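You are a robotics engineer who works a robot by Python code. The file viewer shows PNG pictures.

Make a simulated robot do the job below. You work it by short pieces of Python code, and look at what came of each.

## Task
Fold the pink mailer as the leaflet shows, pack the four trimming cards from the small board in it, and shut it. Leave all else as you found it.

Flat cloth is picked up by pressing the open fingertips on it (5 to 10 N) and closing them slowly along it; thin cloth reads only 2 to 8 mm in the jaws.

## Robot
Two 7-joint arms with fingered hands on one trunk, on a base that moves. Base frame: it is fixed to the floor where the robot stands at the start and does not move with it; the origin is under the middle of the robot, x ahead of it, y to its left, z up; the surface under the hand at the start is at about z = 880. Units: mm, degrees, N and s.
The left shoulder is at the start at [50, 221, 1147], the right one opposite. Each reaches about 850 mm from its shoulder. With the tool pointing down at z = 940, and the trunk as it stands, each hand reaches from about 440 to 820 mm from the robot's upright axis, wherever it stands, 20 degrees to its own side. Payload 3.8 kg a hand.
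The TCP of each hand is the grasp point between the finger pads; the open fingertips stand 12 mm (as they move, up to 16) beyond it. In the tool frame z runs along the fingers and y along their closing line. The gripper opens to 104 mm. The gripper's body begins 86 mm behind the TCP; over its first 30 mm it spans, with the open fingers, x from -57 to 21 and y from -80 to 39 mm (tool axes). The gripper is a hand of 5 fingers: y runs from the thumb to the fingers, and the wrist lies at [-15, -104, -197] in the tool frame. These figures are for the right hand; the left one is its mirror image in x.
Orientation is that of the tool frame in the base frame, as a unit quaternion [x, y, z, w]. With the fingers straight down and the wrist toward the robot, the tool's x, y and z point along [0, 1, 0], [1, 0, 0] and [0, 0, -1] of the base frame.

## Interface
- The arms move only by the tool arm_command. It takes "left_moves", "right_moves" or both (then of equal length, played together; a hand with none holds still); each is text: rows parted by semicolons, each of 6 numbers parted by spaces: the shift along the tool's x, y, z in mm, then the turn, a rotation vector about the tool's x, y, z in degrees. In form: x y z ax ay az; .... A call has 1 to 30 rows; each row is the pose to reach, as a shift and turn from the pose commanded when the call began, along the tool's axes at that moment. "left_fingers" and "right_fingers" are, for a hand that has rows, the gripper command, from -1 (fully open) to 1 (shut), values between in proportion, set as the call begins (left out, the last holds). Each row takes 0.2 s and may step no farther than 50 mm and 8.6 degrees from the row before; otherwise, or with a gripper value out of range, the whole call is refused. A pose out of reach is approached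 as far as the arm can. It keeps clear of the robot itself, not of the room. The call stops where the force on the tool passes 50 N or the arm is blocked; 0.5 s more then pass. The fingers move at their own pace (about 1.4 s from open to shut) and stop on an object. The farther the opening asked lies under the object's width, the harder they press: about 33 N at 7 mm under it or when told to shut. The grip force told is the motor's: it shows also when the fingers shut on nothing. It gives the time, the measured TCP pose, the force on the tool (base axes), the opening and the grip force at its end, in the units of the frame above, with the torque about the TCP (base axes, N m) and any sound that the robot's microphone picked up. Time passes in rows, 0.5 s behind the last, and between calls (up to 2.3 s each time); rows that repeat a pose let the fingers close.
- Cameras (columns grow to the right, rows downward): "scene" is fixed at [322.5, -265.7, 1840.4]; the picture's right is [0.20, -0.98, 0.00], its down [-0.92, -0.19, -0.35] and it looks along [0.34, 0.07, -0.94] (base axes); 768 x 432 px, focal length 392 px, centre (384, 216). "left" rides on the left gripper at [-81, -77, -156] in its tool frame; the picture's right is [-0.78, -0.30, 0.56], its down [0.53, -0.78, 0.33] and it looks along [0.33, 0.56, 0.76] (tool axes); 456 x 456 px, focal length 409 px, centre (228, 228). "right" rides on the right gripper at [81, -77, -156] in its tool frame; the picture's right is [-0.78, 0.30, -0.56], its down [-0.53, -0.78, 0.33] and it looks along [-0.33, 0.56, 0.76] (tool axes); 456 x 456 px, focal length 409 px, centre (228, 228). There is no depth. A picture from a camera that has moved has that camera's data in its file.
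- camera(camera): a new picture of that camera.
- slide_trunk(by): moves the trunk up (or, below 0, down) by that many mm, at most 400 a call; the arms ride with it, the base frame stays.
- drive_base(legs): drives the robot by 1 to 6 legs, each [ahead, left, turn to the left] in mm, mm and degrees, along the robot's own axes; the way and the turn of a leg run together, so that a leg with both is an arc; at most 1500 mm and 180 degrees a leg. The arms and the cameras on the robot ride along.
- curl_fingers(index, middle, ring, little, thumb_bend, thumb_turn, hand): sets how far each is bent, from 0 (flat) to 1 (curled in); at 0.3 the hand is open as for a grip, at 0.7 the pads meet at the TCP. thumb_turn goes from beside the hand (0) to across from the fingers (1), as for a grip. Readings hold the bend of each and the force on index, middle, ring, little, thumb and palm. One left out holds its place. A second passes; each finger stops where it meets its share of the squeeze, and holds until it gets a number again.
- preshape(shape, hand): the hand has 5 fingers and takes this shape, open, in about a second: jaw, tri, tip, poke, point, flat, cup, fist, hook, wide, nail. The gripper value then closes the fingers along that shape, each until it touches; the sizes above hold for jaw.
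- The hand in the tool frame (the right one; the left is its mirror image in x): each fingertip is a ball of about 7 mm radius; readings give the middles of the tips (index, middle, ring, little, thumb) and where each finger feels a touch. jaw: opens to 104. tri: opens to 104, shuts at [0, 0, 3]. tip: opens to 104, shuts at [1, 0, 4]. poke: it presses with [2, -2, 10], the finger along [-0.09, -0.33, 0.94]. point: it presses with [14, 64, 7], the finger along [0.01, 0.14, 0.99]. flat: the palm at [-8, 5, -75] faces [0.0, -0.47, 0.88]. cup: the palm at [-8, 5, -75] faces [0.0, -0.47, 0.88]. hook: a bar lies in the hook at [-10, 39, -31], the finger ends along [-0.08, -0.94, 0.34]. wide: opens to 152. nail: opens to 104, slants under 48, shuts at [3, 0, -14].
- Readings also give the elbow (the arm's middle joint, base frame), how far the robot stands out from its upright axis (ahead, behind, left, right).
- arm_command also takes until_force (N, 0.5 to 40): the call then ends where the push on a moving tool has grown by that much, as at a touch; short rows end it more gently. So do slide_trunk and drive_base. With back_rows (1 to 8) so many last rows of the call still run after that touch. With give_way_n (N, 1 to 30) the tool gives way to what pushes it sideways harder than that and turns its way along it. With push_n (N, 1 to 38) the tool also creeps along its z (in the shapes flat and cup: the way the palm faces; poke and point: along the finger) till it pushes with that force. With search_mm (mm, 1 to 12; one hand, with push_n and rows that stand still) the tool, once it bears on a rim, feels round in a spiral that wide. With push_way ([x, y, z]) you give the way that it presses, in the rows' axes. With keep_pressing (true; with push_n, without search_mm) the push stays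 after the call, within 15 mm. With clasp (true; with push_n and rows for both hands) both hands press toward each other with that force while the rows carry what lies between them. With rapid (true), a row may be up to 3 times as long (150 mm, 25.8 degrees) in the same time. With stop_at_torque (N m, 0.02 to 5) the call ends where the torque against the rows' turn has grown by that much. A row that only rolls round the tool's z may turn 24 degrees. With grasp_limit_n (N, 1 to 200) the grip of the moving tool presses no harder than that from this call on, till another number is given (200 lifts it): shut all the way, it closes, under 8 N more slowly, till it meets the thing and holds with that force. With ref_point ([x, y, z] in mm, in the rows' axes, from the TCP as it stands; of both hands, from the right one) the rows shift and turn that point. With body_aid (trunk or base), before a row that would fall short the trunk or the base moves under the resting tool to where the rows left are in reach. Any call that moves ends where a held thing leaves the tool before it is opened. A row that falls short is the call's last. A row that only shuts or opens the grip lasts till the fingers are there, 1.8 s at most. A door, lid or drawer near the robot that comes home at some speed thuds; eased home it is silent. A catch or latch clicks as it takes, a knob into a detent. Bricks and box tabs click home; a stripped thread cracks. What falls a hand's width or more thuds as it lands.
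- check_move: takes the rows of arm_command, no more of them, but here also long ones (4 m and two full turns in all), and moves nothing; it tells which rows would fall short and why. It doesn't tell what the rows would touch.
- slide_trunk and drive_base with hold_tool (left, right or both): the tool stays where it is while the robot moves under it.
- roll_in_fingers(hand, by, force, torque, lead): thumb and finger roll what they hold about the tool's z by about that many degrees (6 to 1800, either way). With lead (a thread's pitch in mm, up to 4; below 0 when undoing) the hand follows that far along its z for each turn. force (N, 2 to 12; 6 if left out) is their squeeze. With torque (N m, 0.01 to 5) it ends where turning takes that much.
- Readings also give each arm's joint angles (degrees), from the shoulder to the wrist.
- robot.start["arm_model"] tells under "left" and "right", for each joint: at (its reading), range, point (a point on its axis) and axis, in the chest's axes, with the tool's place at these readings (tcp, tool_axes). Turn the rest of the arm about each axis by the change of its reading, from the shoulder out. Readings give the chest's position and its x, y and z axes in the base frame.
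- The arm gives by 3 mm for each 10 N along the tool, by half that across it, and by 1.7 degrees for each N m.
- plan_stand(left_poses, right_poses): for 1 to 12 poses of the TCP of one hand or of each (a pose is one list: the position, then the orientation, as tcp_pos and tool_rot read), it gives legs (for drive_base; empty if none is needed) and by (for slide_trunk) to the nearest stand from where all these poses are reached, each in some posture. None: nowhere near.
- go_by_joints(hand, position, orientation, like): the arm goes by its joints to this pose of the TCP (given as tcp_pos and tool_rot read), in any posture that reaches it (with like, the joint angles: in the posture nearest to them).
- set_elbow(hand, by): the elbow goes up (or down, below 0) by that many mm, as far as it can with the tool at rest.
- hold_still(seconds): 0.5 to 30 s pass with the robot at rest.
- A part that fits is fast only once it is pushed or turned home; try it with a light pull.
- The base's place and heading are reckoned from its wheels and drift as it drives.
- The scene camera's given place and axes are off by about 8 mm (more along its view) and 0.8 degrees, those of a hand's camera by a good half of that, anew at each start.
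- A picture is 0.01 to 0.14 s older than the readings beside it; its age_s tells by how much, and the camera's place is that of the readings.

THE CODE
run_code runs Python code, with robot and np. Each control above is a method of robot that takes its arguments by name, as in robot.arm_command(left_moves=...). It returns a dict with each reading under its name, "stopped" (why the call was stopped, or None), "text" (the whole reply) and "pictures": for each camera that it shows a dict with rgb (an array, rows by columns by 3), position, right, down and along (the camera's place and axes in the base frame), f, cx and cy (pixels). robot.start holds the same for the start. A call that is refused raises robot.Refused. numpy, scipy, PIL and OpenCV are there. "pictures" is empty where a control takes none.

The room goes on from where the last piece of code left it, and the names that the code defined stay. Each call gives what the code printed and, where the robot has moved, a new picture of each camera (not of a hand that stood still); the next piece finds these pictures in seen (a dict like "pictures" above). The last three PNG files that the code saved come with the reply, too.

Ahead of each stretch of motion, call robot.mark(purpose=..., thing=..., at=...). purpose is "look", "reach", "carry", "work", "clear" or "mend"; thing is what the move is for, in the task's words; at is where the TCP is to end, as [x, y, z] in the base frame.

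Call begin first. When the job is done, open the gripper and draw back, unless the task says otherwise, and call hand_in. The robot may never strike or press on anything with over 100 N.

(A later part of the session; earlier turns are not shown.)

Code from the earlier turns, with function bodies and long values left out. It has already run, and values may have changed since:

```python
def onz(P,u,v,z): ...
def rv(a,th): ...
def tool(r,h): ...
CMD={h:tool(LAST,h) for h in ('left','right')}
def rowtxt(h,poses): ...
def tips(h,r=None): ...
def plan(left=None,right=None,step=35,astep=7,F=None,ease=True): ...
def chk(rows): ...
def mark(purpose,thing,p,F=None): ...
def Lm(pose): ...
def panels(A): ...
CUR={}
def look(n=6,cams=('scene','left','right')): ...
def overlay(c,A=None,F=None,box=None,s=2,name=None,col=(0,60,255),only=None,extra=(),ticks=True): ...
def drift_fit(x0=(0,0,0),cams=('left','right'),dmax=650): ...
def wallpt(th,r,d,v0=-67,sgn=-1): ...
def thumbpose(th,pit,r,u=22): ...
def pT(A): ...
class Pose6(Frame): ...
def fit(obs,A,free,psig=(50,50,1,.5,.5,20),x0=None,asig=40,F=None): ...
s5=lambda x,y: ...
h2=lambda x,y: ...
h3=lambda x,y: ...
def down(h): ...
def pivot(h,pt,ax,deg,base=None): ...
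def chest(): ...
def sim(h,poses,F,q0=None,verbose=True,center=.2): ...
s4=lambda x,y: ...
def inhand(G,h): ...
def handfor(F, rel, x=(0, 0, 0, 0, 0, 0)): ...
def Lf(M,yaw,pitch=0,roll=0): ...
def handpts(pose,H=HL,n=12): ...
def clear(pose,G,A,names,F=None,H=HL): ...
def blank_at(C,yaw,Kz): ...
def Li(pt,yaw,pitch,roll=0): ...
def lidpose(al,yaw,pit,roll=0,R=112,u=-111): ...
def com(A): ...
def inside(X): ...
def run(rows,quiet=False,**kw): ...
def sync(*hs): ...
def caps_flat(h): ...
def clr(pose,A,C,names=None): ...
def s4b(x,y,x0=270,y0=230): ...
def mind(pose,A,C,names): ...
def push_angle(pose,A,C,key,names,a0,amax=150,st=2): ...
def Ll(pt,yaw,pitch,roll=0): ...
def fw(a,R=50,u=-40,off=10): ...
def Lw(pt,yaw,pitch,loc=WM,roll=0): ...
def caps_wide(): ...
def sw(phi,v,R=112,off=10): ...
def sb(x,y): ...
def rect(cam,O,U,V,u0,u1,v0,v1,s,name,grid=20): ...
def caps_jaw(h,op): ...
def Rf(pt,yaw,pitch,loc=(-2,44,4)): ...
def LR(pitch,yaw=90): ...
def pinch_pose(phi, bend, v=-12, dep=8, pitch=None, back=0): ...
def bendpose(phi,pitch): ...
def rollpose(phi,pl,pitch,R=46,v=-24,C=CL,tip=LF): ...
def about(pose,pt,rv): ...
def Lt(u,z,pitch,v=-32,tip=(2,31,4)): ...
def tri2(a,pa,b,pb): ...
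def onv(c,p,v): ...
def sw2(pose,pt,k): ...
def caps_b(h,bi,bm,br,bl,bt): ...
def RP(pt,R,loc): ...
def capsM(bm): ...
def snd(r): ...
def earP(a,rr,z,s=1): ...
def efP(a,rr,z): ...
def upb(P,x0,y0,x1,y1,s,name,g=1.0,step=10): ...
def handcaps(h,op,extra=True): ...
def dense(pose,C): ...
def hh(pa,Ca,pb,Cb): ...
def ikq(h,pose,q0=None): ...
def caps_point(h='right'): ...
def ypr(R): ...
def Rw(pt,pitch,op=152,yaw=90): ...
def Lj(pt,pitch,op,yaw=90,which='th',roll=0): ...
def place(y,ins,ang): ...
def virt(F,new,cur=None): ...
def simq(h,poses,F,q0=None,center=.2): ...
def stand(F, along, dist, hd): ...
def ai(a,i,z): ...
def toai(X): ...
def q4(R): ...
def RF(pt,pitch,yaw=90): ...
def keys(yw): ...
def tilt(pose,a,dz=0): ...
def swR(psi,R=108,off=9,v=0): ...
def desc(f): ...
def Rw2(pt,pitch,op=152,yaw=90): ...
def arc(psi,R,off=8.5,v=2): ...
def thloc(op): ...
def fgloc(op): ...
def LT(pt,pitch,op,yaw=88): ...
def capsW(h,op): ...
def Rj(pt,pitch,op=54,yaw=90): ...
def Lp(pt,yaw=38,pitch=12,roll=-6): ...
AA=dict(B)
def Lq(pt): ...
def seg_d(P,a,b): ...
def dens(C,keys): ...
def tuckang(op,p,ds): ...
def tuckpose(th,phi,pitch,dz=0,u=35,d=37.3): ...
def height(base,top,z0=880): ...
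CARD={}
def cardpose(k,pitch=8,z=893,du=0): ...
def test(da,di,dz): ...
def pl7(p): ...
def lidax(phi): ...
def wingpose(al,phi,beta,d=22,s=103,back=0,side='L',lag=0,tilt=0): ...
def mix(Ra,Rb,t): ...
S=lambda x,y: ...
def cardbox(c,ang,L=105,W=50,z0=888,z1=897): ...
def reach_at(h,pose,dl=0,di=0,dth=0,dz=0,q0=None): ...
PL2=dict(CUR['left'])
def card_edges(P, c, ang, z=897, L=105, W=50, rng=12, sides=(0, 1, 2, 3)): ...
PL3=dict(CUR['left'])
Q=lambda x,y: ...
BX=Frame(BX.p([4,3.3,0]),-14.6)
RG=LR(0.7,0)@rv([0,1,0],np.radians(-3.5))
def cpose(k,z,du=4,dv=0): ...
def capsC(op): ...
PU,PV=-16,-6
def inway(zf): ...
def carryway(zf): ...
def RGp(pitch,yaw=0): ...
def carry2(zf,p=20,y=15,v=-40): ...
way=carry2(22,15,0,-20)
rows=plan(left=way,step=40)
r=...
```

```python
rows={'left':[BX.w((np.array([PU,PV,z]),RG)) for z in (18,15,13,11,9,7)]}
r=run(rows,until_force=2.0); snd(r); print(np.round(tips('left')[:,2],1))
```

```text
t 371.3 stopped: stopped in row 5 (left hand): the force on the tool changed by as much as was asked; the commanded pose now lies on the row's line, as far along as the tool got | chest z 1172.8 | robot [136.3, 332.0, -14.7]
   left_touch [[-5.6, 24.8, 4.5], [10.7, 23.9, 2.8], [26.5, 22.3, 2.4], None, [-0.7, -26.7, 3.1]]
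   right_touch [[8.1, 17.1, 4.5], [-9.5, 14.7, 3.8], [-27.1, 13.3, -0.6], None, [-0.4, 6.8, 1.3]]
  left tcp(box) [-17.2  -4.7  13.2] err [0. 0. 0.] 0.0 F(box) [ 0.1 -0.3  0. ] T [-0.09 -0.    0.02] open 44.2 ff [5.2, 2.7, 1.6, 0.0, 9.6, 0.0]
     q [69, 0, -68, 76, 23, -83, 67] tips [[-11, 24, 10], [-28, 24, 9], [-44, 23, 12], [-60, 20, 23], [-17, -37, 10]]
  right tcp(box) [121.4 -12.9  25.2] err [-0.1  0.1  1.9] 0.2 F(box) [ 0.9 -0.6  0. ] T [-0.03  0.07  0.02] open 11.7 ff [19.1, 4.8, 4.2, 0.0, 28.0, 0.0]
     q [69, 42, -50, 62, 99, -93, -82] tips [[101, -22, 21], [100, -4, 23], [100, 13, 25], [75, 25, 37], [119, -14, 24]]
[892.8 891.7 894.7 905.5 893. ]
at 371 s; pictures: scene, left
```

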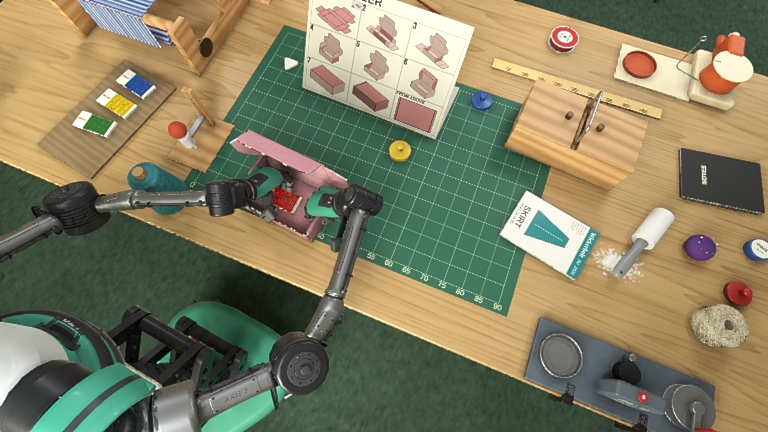

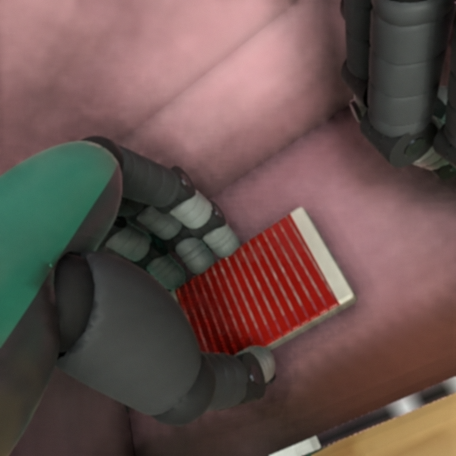

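```python
def backway(k):
    cur=BX.invp(CMD['left']); g=cpose(k,907); h=cpose(k,950); c=g[0]
    v=min(max(c[1],-20),40)
    w=[(np.array([PU,PV-2,max(62,cur[0][2]+25)]),RG),(np.array([PU-3,-26,94.]),RG),(np.array([-50,-54,124.]),RGp(4.5)),(np.array([-150,-66,162.]),RGp(10.5)),(np.array([-265,-30,188.]),RGp(15)),(np.array([-425,v,186.]),RGp(15)),(np.array([-530,(v+2*c[1])/3,135.]),mix(RGp(12),g[1],.7)),h,g]
    return w
def goto_card(k):
    w=backway(k); rows=plan(left=w,step=42)
    cur=CMD['left']; rows['left']=[(cur[0]+[0,0,1.],cur[1])]+rows['left']
    if not chk(rows): return None
    mark('reach',k+' trimming card',cpose(k,902)[0])
    return run(rows,left_fingers=1-2*60/104)
for p in plan(left=backway('green'),step=42)['left'][:8]:
    p=BX.invp(p); C=handcaps('left',62); print(p[0].round(),[(k,mind(p,AA,C,[k])[0]) for k in ['tuck','lid','wingL','back','front','topL','innL']])
r=goto_card('green'); snd(r)
look(3); overlay('left',s=2,name='l.png',extra=[x for k in('green','yellow','blue') for x in cardbox(*CARD[k],L=110,z0=891,z1=899)])
overlay('scene',AA,box=(180,80,420,260),s=5,name='s.png',only=['floor'])
```

```text
[-17.  -5.  34.] [('tuck', 44.0), ('lid', 11.0), ('wingL', 30.0), ('back', 12.0), ('front', 12.0), ('topL', 30.0), ('innL', 28.0)]
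[-16. -13.  74.] [('tuck', 28.0), ('lid', 14.0), ('wingL', 32.0), ('back', 30.0), ('front', 15.0), ('topL', 39.0), ('innL', 38.0)]
[-26. -37. 106.] [('tuck', 26.0), ('lid', 35.0), ('wingL', 39.0), ('back', 70.0), ('front', 32.0), ('topL', 54.0), ('innL', 54.0)]
[-56. -55. 127.] [('tuck', 43.0), ('lid', 54.0), ('wingL', 32.0), ('back', 101.0), ('front', 54.0), ('topL', 58.0), ('innL', 60.0)]
[-93. -62. 144.] [('tuck', 40.0), ('lid', 60.0), ('wingL', 28.0), ('back', 118.0), ('front', 70.0), ('topL', 70.0), ('innL', 72.0)]
[-132.  -65.  157.] [('tuck', 49.0), ('lid', 71.0), ('wingL', 32.0), ('back', 133.0), ('front', 86.0), ('topL', 85.0), ('innL', 89.0)]
[-172.  -63.  169.] [('tuck', 77.0), ('lid', 92.0), ('wingL', 47.0), ('back', 151.0), ('front', 112.0), ('topL', 109.0), ('innL', 115.0)]
[-209.  -50.  180.] [('tuck', 107.0), ('lid', 115.0), ('wingL', 71.0), ('back', 170.0), ('front', 141.0), ('topL', 137.0), ('innL', 143.0)]
21 rows: every row is in reach
t 375.9 stopped: None | chest z 1173.1 | robot [136.3, 332.0, -14.7]
   right_touch [[9.0, 16.8, 4.2], [-9.6, 15.1, 3.1], [-25.8, 13.4, -0.6], None, [0.6, 6.5, 0.8]]
  left tcp(box) [-588.7  -50.4   25. ] err [ 0.4 -0.4  0.8] 0.3 F(box) [ 0.2 -0.3 -0.2] T [0.05 0.02 0.01] open 59.4 ff [0.0, 0.0, 0.0, 0.1, 0.0, 0.0]
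     q [46, 86, -47, 100, 72, -47, 28] tips [[-588, -13, 22], [-604, -15, 20], [-621, -17, 25], [-637, -16, 35], [-584, -88, 22]]
  right tcp(box) [121.3 -12.9  25.4] err [-0.2  0.   2.1] 0.2 F(box) [-0.2  0.5  0.1] T [ 0.    0.02 -0.03] open 11.8 ff [18.8, 4.8, 4.9, 0.0, 28.2, 0.0]
     q [69, 42, -50, 62, 99, -93, -82] tips [[101, -22, 22], [100, -4, 23], [100, 13, 25], [75, 25, 37], [119, -14, 24]]
at 376 s; pictures: scene, left, l.png, s.png
```

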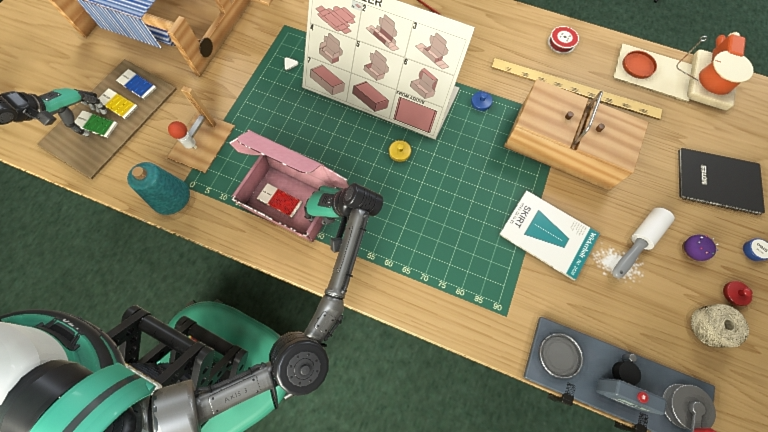

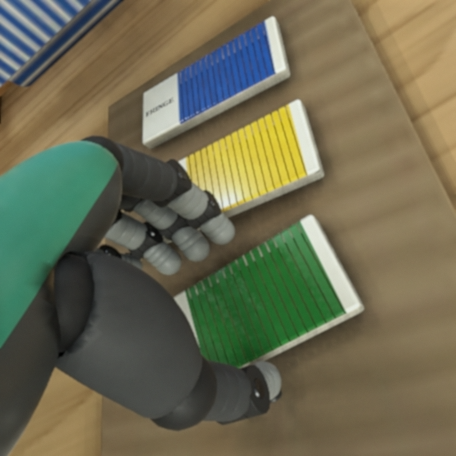

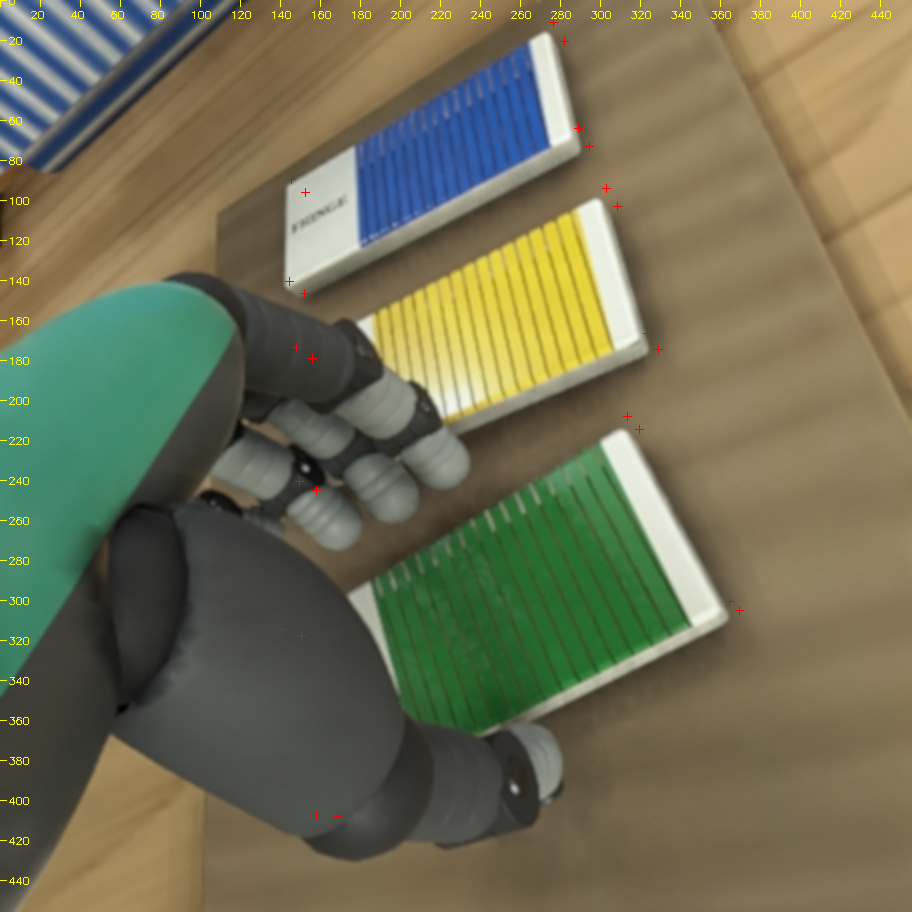

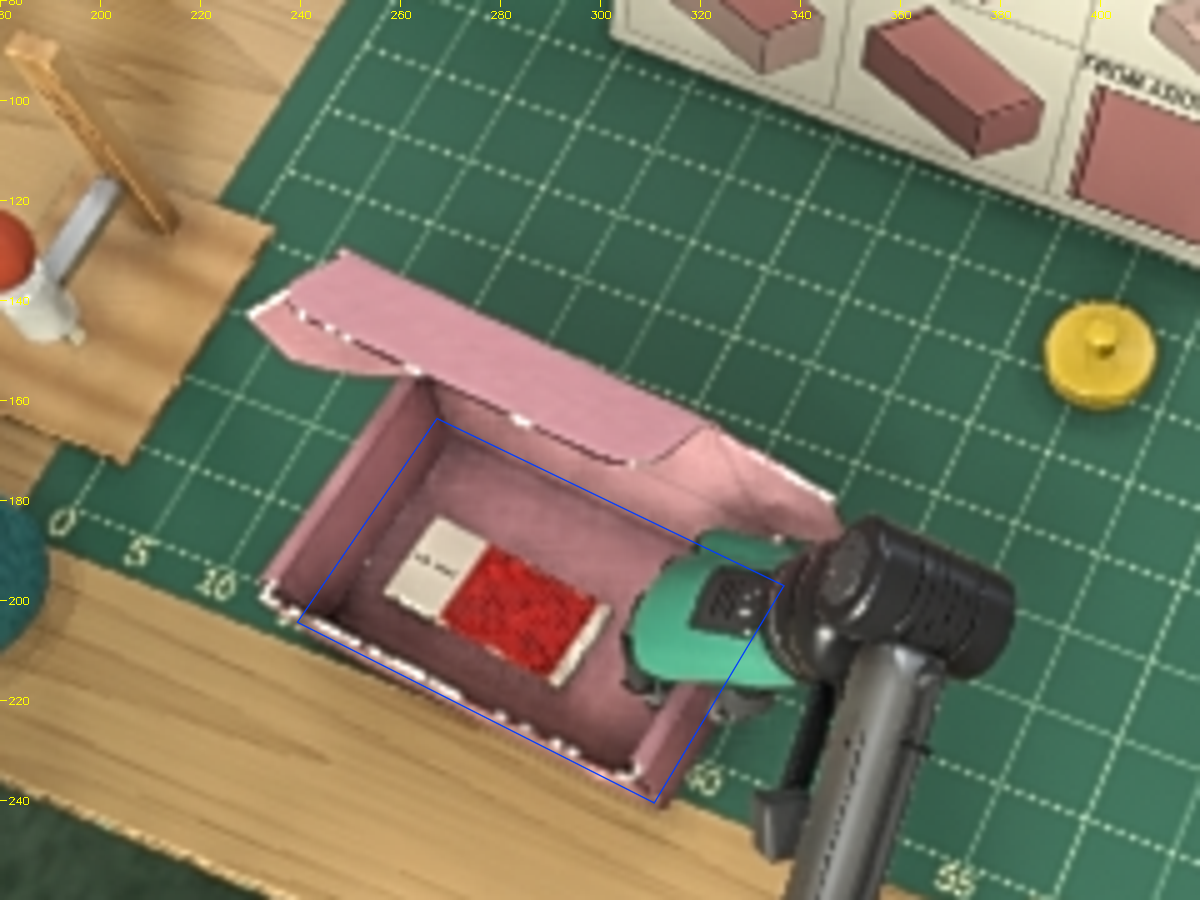

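```python
def grab_card(k):
    rows={'left':[BX.w(cpose(k,z)) for z in (904,902,900.5,899,897.5,896)]}
    r=run(rows,until_force=2.0,quiet=True); print(r['stopped'] is not None,np.round(tips('left')[:,2],1),r['left_touch'])
    r=run({'left':[CMD['left']]*2},left_fingers=1,grasp_limit_n=10,push_n=3); snd(r)
    print(np.round(tips('left')[:,2],1), r['left_fingertips'], r['left_gripper_force'])
    return r
r=grab_card('green')
```

```text
True [898.3 896.3 900.5 911.  897.6] [None, [15.1, 36.0, 12.1], None, None, None]
t 379.4 stopped: None | chest z 1173.1 | robot [136.3, 332.0, -14.7]
   left_mean force [0.07, 0.21, 2.62]
   left_touch [[-5.9, 24.3, 3.8], [11.6, 25.0, 6.1], [28.0, 23.6, 2.2], None, [-0.3, -27.0, 3.5]]
   right_mean force [-0.43, 0.5, -0.23]
   right_touch [[2.8, 18.6, 4.7], [-9.1, 14.3, 2.9], [-25.9, 12.0, 0.8], None, [-0.5, 7.4, 0.9]]
  left tcp(box) [-587.6  -49.6   18. ] err [ 0.4 -0.1  1.3] 0.0 F(box) [-0.  -0.3  2.2] T [ 0.   -0.01  0.  ] open 44.3 ff [5.5, 3.9, 1.4, 0.0, 10.5, 0.0]
     q [45, 85, -47, 100, 71, -46, 28] tips [[-586, -20, 15], [-602, -22, 15], [-618, -24, 17], [-633, -30, 28], [-584, -81, 15]]
  right tcp(box) [121.6 -13.2  25.3] err [ 0.1 -0.3  2. ] 0.1 F(box) [-0.5 -0.5 -0.2] T [-0.    0.05  0.05] open 11.7 ff [18.1, 5.3, 3.9, 0.0, 26.6, 0.0]
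     q [69, 42, -50, 62, 99, -93, -82] tips [[101, -19, 22], [101, -5, 21], [101, 12, 25], [75, 25, 37], [119, -14, 24]]
[897.5 897.5 899.6 911.  897.4] [[-5.6, 29.4, 4.0], [10.9, 29.1, 3.0], [27.1, 28.7, 0.0], [41.5, 25.4, -12.2], [0.6, -31.4, 3.0]] 10.0
at 379 s; pictures: scene, left
```

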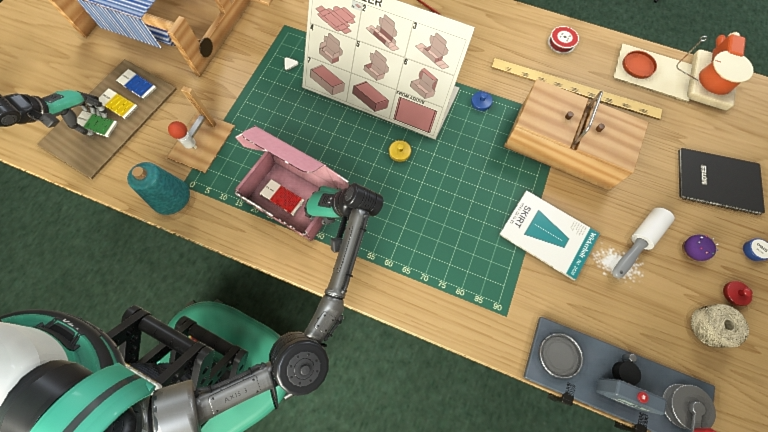

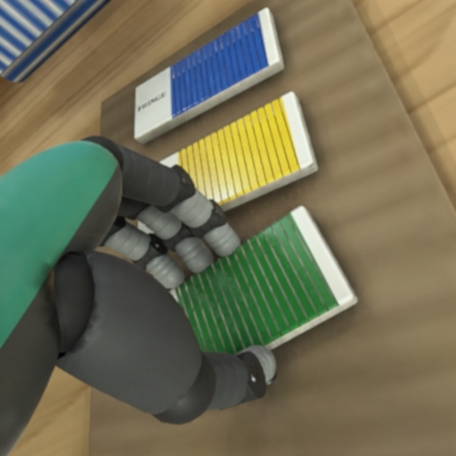

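```python
def carry_card(k,zf):
    cur=BX.invp(CMD['left']); c=cur[0]; v=min(max(c[1],-20),40)
    w=[(c+[0,0,40],cur[1]),(np.array([-530,(v+2*c[1])/3,140.]),mix(RGp(12),cur[1],.6)),(np.array([-425,v,187.]),RGp(15)),(np.array([-265,-30,188.]),RGp(15)),(np.array([-150,-66,160.]),RGp(10.5)),(np.array([-50,-52,122.]),RGp(4.5)),(np.array([PU-3,-24,94.]),RG),(np.array([PU,PV-2,66.]),RG),(np.array([PU,PV,zf]),RG)]
    rows=plan(left=w,step=40)
    rows['left']=[(CMD['left'][0]+[0,0,6.],CMD['left'][1])]+rows['left']
    if not chk(rows): return None
    mark('carry',k+' trimming card',[PU,PV,zf-8])
    return run(rows)
r=carry_card('green',30); snd(r); print(BX.inv(np.array(r['left_elbow'])).round())
```

```text
22 rows: every row is in reach
t 384.2 stopped: None | chest z 1174.5 | robot [136.3, 332.0, -14.7]
   left_touch [[-6.1, 23.7, 3.9], [11.1, 23.9, 3.7], [27.9, 23.0, 1.8], None, [0.6, -26.5, 3.6]]
   right_touch [[5.9, 16.8, 4.1], [-11.5, 15.3, 3.8], [-27.4, 13.6, -0.2], None, [-0.3, 7.6, 1.2]]
  left tcp(box) [-15.6  -6.   31.2] err [0.4 0.  1.2] 0.2 F(box) [ 0.  -0.5  0.6] T [-0.02 -0.01 -0.01] open 43.1 ff [5.4, 2.4, 1.5, 0.0, 9.5, 0.1]
     q [72, 0, -69, 76, 27, -84, 67] tips [[-9, 22, 28], [-26, 23, 28], [-44, 22, 30], [-58, 19, 41], [-16, -38, 27]]
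  right tcp(box) [121.4 -12.9  25.3] err [-0.1  0.1  2. ] 0.1 F(box) [ 0.4 -0.4 -1. ] T [0.03 0.06 0.01] open 11.2 ff [18.0, 5.3, 4.0, 0.0, 27.0, 0.1]
     q [69, 42, -50, 62, 99, -93, -82] tips [[101, -21, 21], [101, -4, 22], [101, 13, 24], [75, 25, 37], [119, -14, 25]]
[-333. -257.  171.]
at 384 s; pictures: scene, left
```

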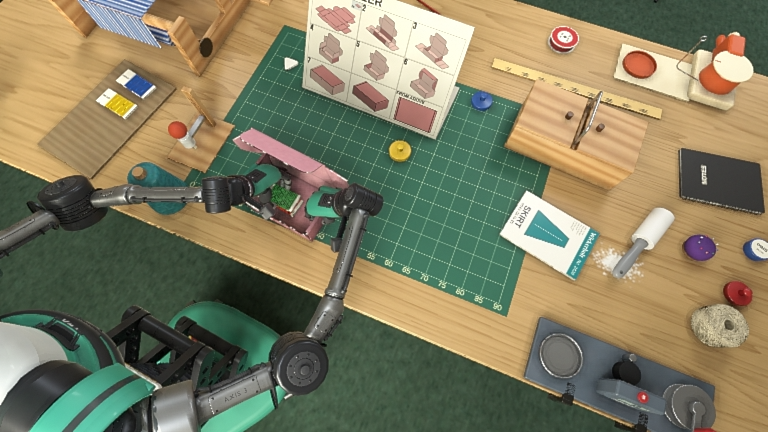

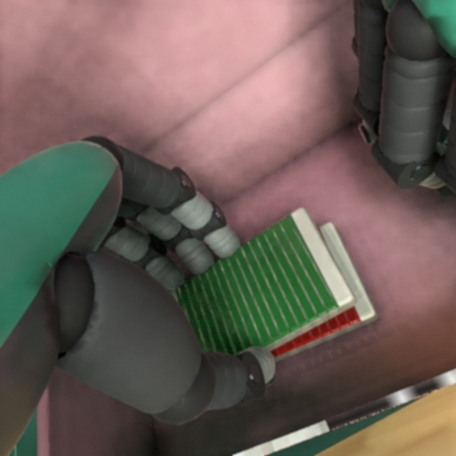

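```python
look(3,('left',))
P=CUR['left']
for nm,px,z in [('red far',(331,222),10),('red near',(374,312),10),('green far',(302,208),28.5),('green near',(353,298),28.5),('red edge',(275,356),10)]:
    print(nm,BX.inv(onz(P,*px,882.8+z)).round(1))
overlay('left',box=(220,180,400,380),s=5,name='l.png')
```

```text
red far [37.9 14.5 10. ]
red near [ 35.  -32.8  10. ]
green far [31.4 18.1 28.5]
green near [ 32.5 -29.8  28.5]
red edge [-13.4 -30.5  10. ]
at 384 s; pictures: l.png
```

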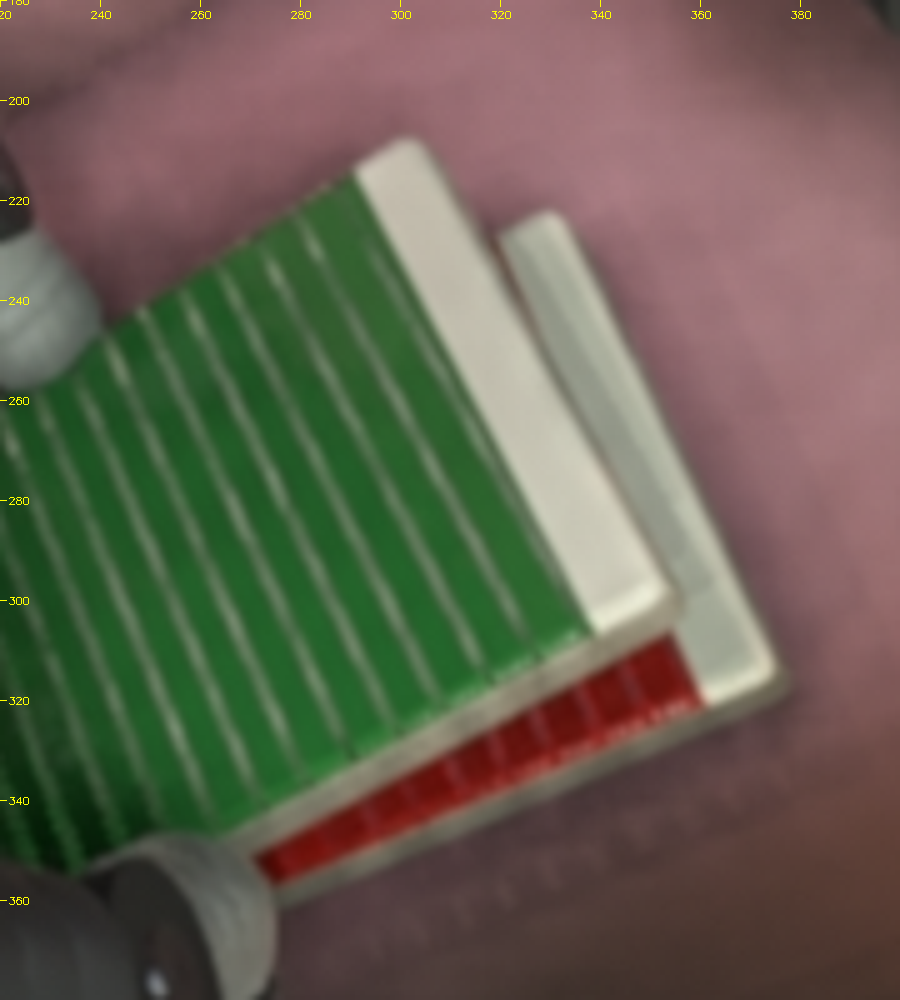

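```python
def set_card(z0,du=0,dv=0,dyaw=0):
    R=rv([0,0,1],np.radians(dyaw))@RG
    rows={'left':[BX.w((np.array([PU+du*f,PV+dv*f,z0+dz]),mix(RG,R,f))) for dz,f in ((5,.6),(2,1),(0,1),(-2,1),(-4,1),(-6,1))]}
    r=run(rows,until_force=2.0); snd(r); print(np.round(tips('left')[:,2],1)); return r
r=set_card(21,2.5,0,-2.5)
z=BX.inv(tool(r,'left')[0])[2]
if r['stopped'] and 17<z<24:
    r=goto_card('yellow'); snd(r)
    look(3); overlay('left',s=2,name='l.png',extra=[x for k in('yellow','blue') for x in cardbox(*CARD[k],L=110,z0=890,z1=898)])
    overlay('scene',AA,box=(180,80,420,260),s=5,name='s.png',only=['floor'])
```

```text
t 385.9 stopped: stopped in row 6 (left hand): the force on the tool changed by as much as was asked; the commanded pose now lies on the row's line, as far along as the tool got | chest z 1172.0 | robot [136.3, 332.0, -14.7]
   left_touch [[-5.7, 24.9, 3.5], [10.9, 22.1, 4.6], [28.4, 23.5, 1.4], None, [-0.3, -26.1, 3.8]]
   right_touch [[8.4, 16.7, 3.7], [-11.1, 15.4, 4.4], [-26.7, 12.1, 0.0], None, [0.4, 7.1, 1.5]]
  left tcp(box) [-13.8  -5.2  21.2] err [0. 0. 0.] 0.0 F(box) [-0.2 -0.7  1.6] T [-0.   -0.02 -0.03] open 43.1 ff [5.5, 2.4, 1.7, 0.1, 9.7, 0.0]
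     q [72, 1, -71, 76, 28, -82, 66] tips [[-6, 22, 18], [-23, 24, 18], [-41, 23, 20], [-55, 22, 31], [-15, -37, 17]]
  right tcp(box) [121.4 -12.9  25.1] err [-0.1  0.1  1.8] 0.3 F(box) [ 0.6  0.8 -0.3] T [ 0.03  0.1  -0.09] open 11.0 ff [20.2, 4.6, 3.6, 0.0, 28.4, 0.0]
     q [69, 42, -50, 62, 99, -93, -82] tips [[101, -22, 21], [100, -4, 21], [102, 13, 26], [75, 25, 37], [120, -13, 24]]
[900.4 900.6 902.4 913.9 900.2]
21 rows: every row is in reach
t 390.5 stopped: None | chest z 1171.5 | robot [136.3, 332.0, -14.7]
   right_touch [[8.2, 17.0, 4.6], [-9.7, 14.3, 2.3], [-27.9, 12.6, 0.1], None, [-0.9, 6.9, 1.2]]
  left tcp(box) [-579.8   30.8   22.9] err [-0.9  1.1 -1.3] 0.2 F(box) [-0.4 -0.1  0. ] T [-0.02  0.04  0.02] open 61.0 ff [0.0, 0.0, 0.1, 0.0, 0.1, 0.0]
     q [56, 64, -43, 76, 76, -56, -1] tips [[-570, 67, 20], [-587, 68, 18], [-604, 70, 21], [-619, 73, 33], [-584, -8, 19]]
  right tcp(box) [121.3 -12.8  25.3] err [-0.2  0.1  2. ] 0.3 F(box) [-0.7  0.  -0.6] T [ 0.05  0.06 -0.03] open 11.4 ff [19.5, 5.0, 3.9, 0.1, 28.5, 0.0]
     q [69, 42, -50, 62, 99, -93, -81] tips [[102, -23, 21], [100, -4, 22], [100, 13, 25], [75, 25, 37], [120, -13, 25]]
at 391 s; pictures: scene, left, l.png, s.png
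```

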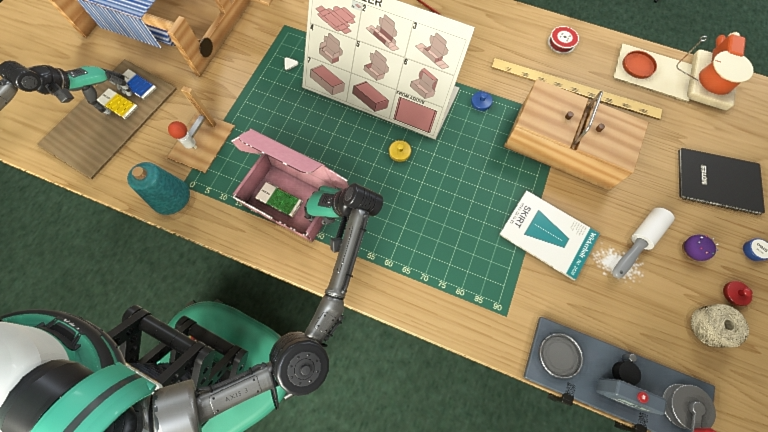

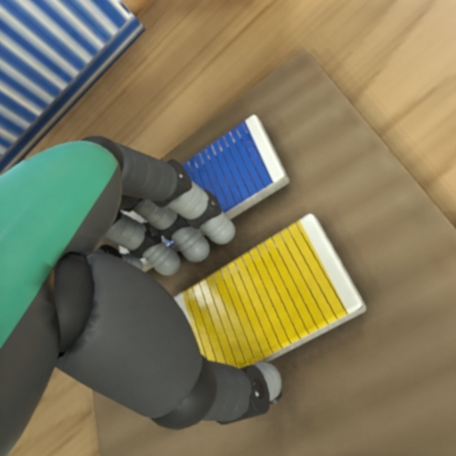

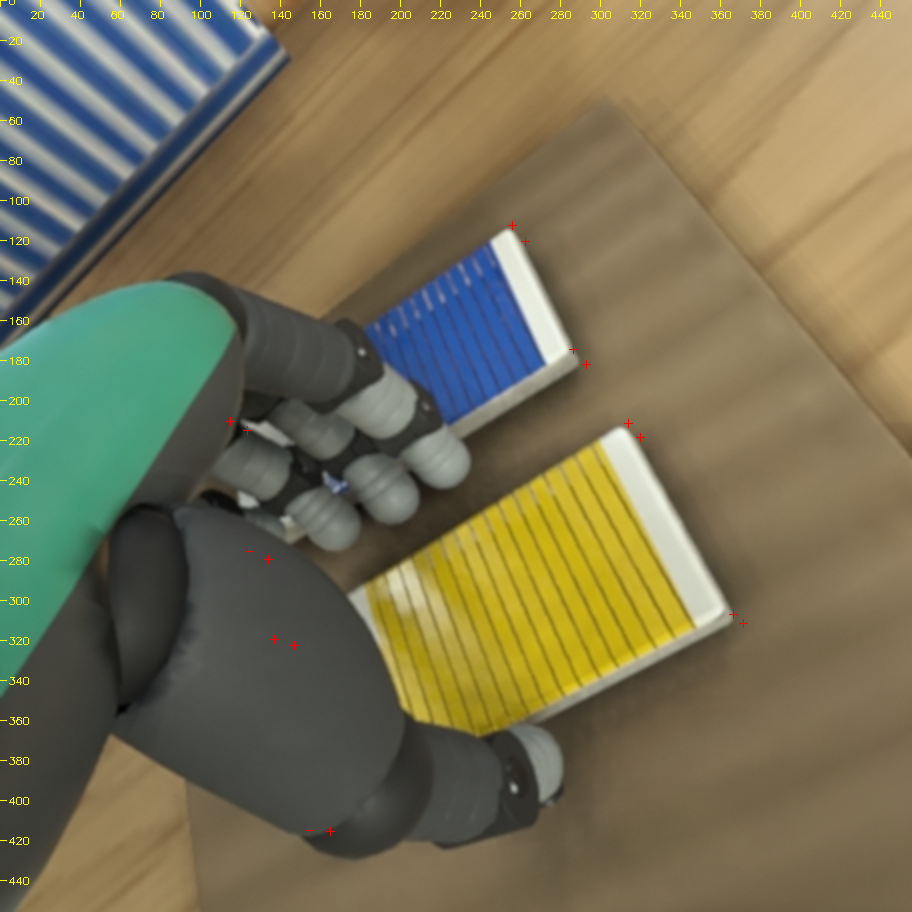

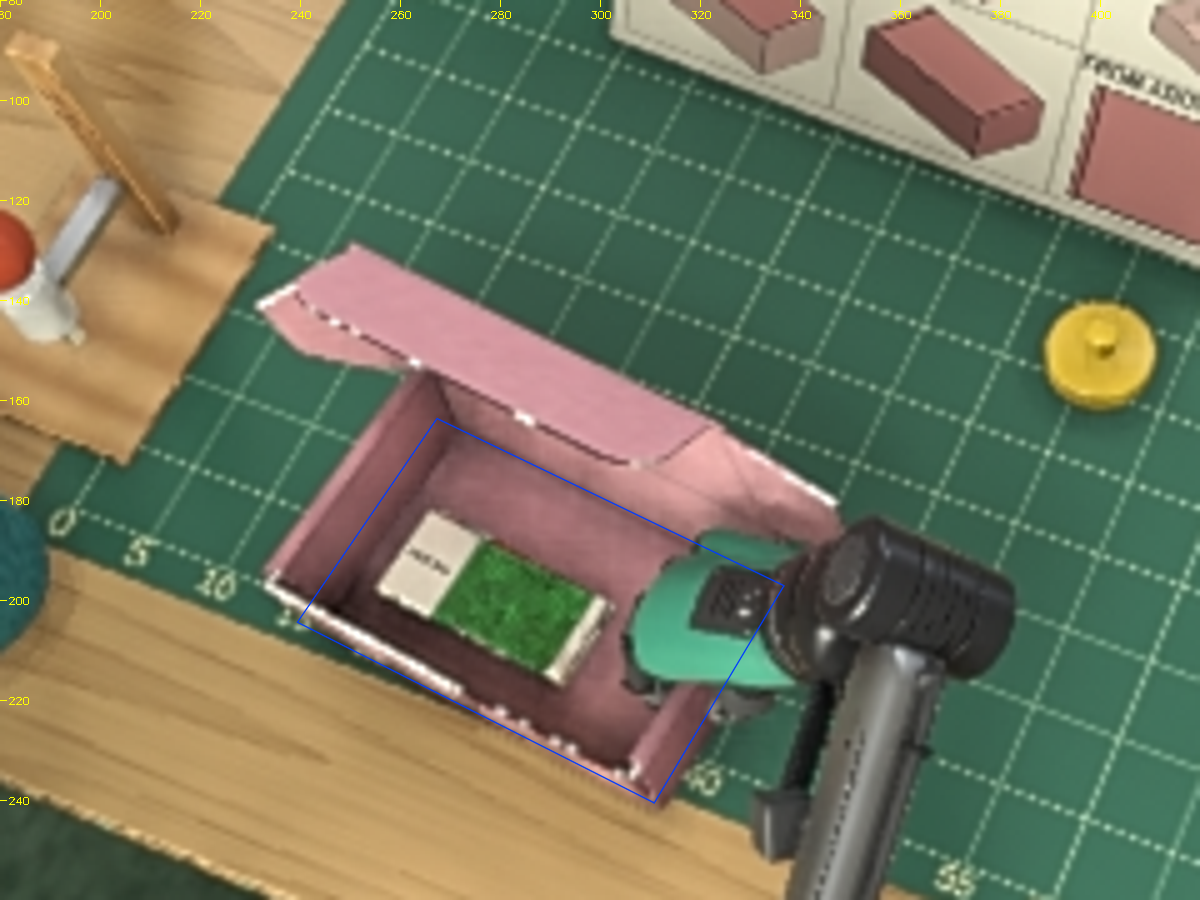

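```python
r=grab_card('yellow')
if 41<r['left_opening']<48 and r['left_finger forces'][0]>2 and r['left_finger forces'][1]>1:
    PU,PV=-14,-3
    r=carry_card('yellow',38); snd(r); print(BX.inv(np.array(r['left_elbow'])).round())
    look(3,('left',)); overlay('left',box=(220,180,400,380),s=5,name='l.png')
```

```text
True [897.9 896.6 899.  910.9 898.1] [None, [14.7, 35.3, 11.9], None, None, None]
t 393.4 stopped: None | chest z 1171.5 | robot [136.3, 332.0, -14.7]
   left_mean force [-0.36, 0.05, 2.48]
   left_touch [[-6.1, 23.7, 4.0], [12.1, 24.6, 6.0], [28.3, 23.1, 2.7], None, [-0.6, -26.8, 4.5]]
   right_mean force [-0.26, -0.24, -0.33]
   right_touch [[3.9, 16.9, 3.6], [-10.2, 15.1, 3.1], [-27.1, 12.7, -0.3], None, [-2.5, 6.0, 1.3]]
  left tcp(box) [-579.5   31.2   18.1] err [-0.1  0.   2.2] 0.0 F(box) [-0.6 -0.7  3.7] T [-0.02  0.05  0.01] open 44.1 ff [5.3, 3.0, 1.4, 0.1, 10.3, 0.0]
     q [55, 64, -43, 76, 76, -56, -1] tips [[-571, 60, 16], [-587, 61, 15], [-606, 62, 17], [-620, 60, 28], [-582, 0, 15]]
  right tcp(box) [121.4 -13.3  25.4] err [-0.1 -0.3  2.1] 0.2 F(box) [0.4 0.1 0.2] T [ 0.03 -0.    0.05] open 11.9 ff [17.4, 5.8, 5.2, 0.0, 28.5, 0.0]
     q [69, 42, -50, 62, 99, -93, -82] tips [[101, -18, 22], [101, -4, 22], [100, 12, 25], [75, 25, 38], [118, -13, 25]]
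[898.4 897.4 900.1 910.9 897.5] [[-5.9, 29.8, 3.4], [10.8, 29.1, 3.3], [29.2, 28.2, -0.6], [41.9, 25.6, -12.3], [-0.3, -31.0, 2.9]] 10.2
22 rows: every row is in reach
t 398.3 stopped: None | chest z 1172.0 | robot [136.3, 332.0, -14.7]
   left_touch [[-6.0, 24.5, 4.0], [11.4, 24.1, 4.3], [26.9, 22.5, 1.9], None, [1.9, -26.3, 2.7]]
   right_touch [[3.8, 17.1, 4.3], [-9.8, 14.9, 2.9], [-26.4, 13.0, -0.4], None, [-1.6, 6.7, 1.3]]
  left tcp(box) [-12.8  -4.4  35.8] err [ 1.2 -1.4 -2.2] 0.3 F(box) [-0.6  0.  -0.8] T [ 0.01 -0.01 -0.04] open 43.3 ff [5.0, 3.0, 1.3, 0.0, 9.4, 0.0]
     q [73, 0, -69, 76, 28, -84, 67] tips [[-7, 24, 32], [-23, 25, 32], [-40, 23, 34], [-55, 21, 46], [-14, -36, 33]]
  right tcp(box) [121.4 -13.   25.3] err [-0.1 -0.   2. ] 0.2 F(box) [-0.8  0.2 -0.4] T [0.01 0.05 0.04] open 12.0 ff [17.9, 5.8, 4.7, 0.0, 28.2, 0.0]
     q [69, 42, -50, 62, 99, -93, -82] tips [[101, -18, 21], [101, -4, 22], [101, 13, 25], [75, 25, 37], [118, -13, 25]]
[-332. -254.  177.]
at 398 s; pictures: scene, left, l.png
```

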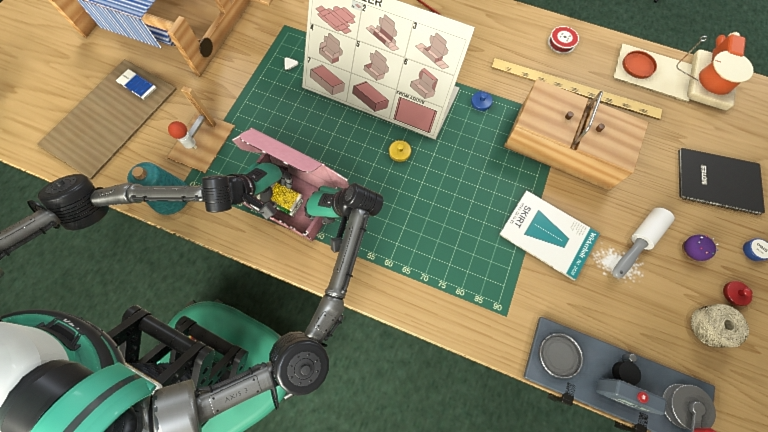

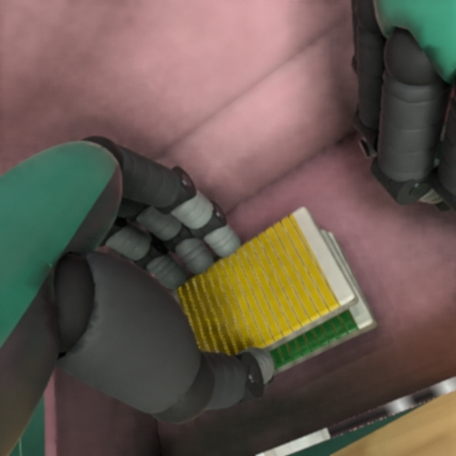

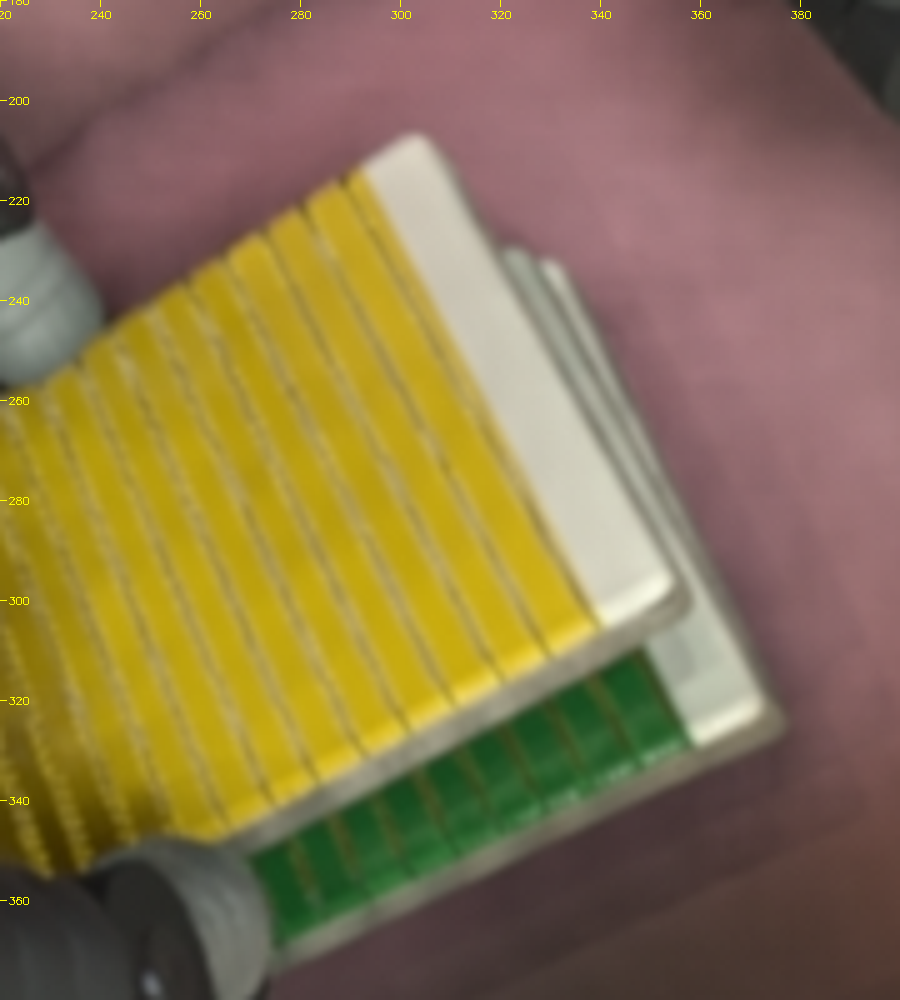

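```python
P=CUR['left']
for nm,px,z in [('green far',(323.5,229),18),('green near',(372,320),18),('green edge',(275,367),18),('y far',(304,206.5),33),('y near',(354.5,297),33),('y edge',(266,346),33)]:
    print(nm,BX.inv(onz(P,*px,882.8+z)).round(1))
# loom: triangulate the warp's corner from two earlier left pictures
CUR['a']=PL2; CUR['b']=PL3
print('warp corner',tri2('a',(230,67),'b',(193,20)), tri2('a',(230,67),'scene',(160.7,48)))
print('warp top', tri2('a',(173,3),'scene',(141.5,18.5)))
print(cpose('blue',902)[0])
```

```text
green far [36.1 14.9 18. ]
green near [ 35.4 -33.5  18. ]
green edge [-12.1 -32.8  18. ]
y far [34.9 21.9 33. ]
y near [ 35.5 -26.8  33. ]
y edge [ -6.8 -27.7  33. ]
warp corner (array([-551. ,  264.4,   29.8]), np.float64(2.2)) (array([-547.5,  221.2,   61.6]), np.float64(0.0))
warp top (array([-549.6,  225.9,  158.4]), np.float64(2.7))
[-574.04  108.01   19.2 ]
at 398 s; pictures: none, as the robot has not moved
```

```python
r=set_card(29,1,-6,-1.8)
z=BX.inv(tool(r,'left')[0])[2]
if r['stopped'] and 25<z<32:
    PV=-7
    r=goto_card('blue'); snd(r)
    look(3); overlay('left',s=2,name='l.png',extra=[x for k in('blue',) for x in cardbox(*CARD[k],L=110,z0=890,z1=898)])
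    overlay('scene',AA,box=(180,80,420,260),s=5,name='s.png',only=['floor'])
```

```text
t 399.7 stopped: stopped in row 4 (left hand): the force on the tool changed by as much as was asked; the commanded pose now lies on the row's line, as far along as the tool got | chest z 1172.0 | robot [136.3, 332.0, -14.7]
   left_touch [[-6.2, 23.6, 4.6], [10.9, 23.8, 4.0], [27.0, 23.1, 2.0], None, [0.2, -26.1, 3.1]]
   right_touch [[4.2, 17.7, 2.8], [-10.3, 15.3, 3.1], [-26.7, 13.1, -0.2], None, [-1.1, 7.3, 0.9]]
  left tcp(box) [-11.7  -9.9  30.5] err [0. 0. 0.] 0.0 F(box) [ 0.3 -0.7  0.2] T [0.02 0.01 0.  ] open 43.3 ff [5.2, 2.9, 1.4, 0.0, 9.2, 0.0]
     q [73, 1, -70, 78, 28, -83, 67] tips [[-5, 18, 27], [-21, 20, 27], [-38, 18, 29], [-53, 17, 41], [-13, -42, 27]]
  right tcp(box) [121.4 -13.   25.2] err [-0.1 -0.   1.9] 0.2 F(box) [ 0.1 -0.2  0. ] T [0.   0.03 0.07] open 12.0 ff [17.9, 5.7, 4.5, 0.0, 28.2, 0.0]
     q [69, 42, -50, 62, 99, -93, -82] tips [[101, -18, 21], [101, -4, 22], [101, 13, 25], [75, 25, 37], [118, -13, 25]]
[909.3 909.7 911.6 923.5 909.9]
21 rows: every row is in reach
t 404.4 stopped: None | chest z 1172.5 | robot [136.3, 332.0, -14.7]
   right_touch [[6.8, 16.6, 4.7], [-10.7, 16.2, 2.5], [-26.7, 14.1, 0.1], None, [-0.8, 7.0, 0.9]]
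  left tcp(box) [-575.1  108.    25.1] err [-1.  -0.   0.9] 0.3 F(box) [-0.3 -0.5  0. ] T [0.01 0.02 0.01] open 60.8 ff [0.0, 0.0, 0.0, 0.2, 0.0, 0.1]
     q [71, 45, -45, 46, 72, -60, -16] tips [[-565, 145, 22], [-582, 146, 21], [-598, 149, 23], [-613, 153, 35], [-580, 70, 22]]
  right tcp(box) [121.3 -12.9  25.3] err [-0.2  0.   2. ] 0.3 F(box) [-0.3 -0.5  0.4] T [0.01 0.09 0.  ] open 11.9 ff [17.0, 5.3, 5.0, 0.1, 27.0, 0.1]
     q [69, 42, -50, 62, 99, -93, -82] tips [[101, -22, 21], [100, -3, 21], [99, 12, 24], [75, 25, 38], [118, -13, 25]]
at 404 s; pictures: scene, left, l.png, s.png
```

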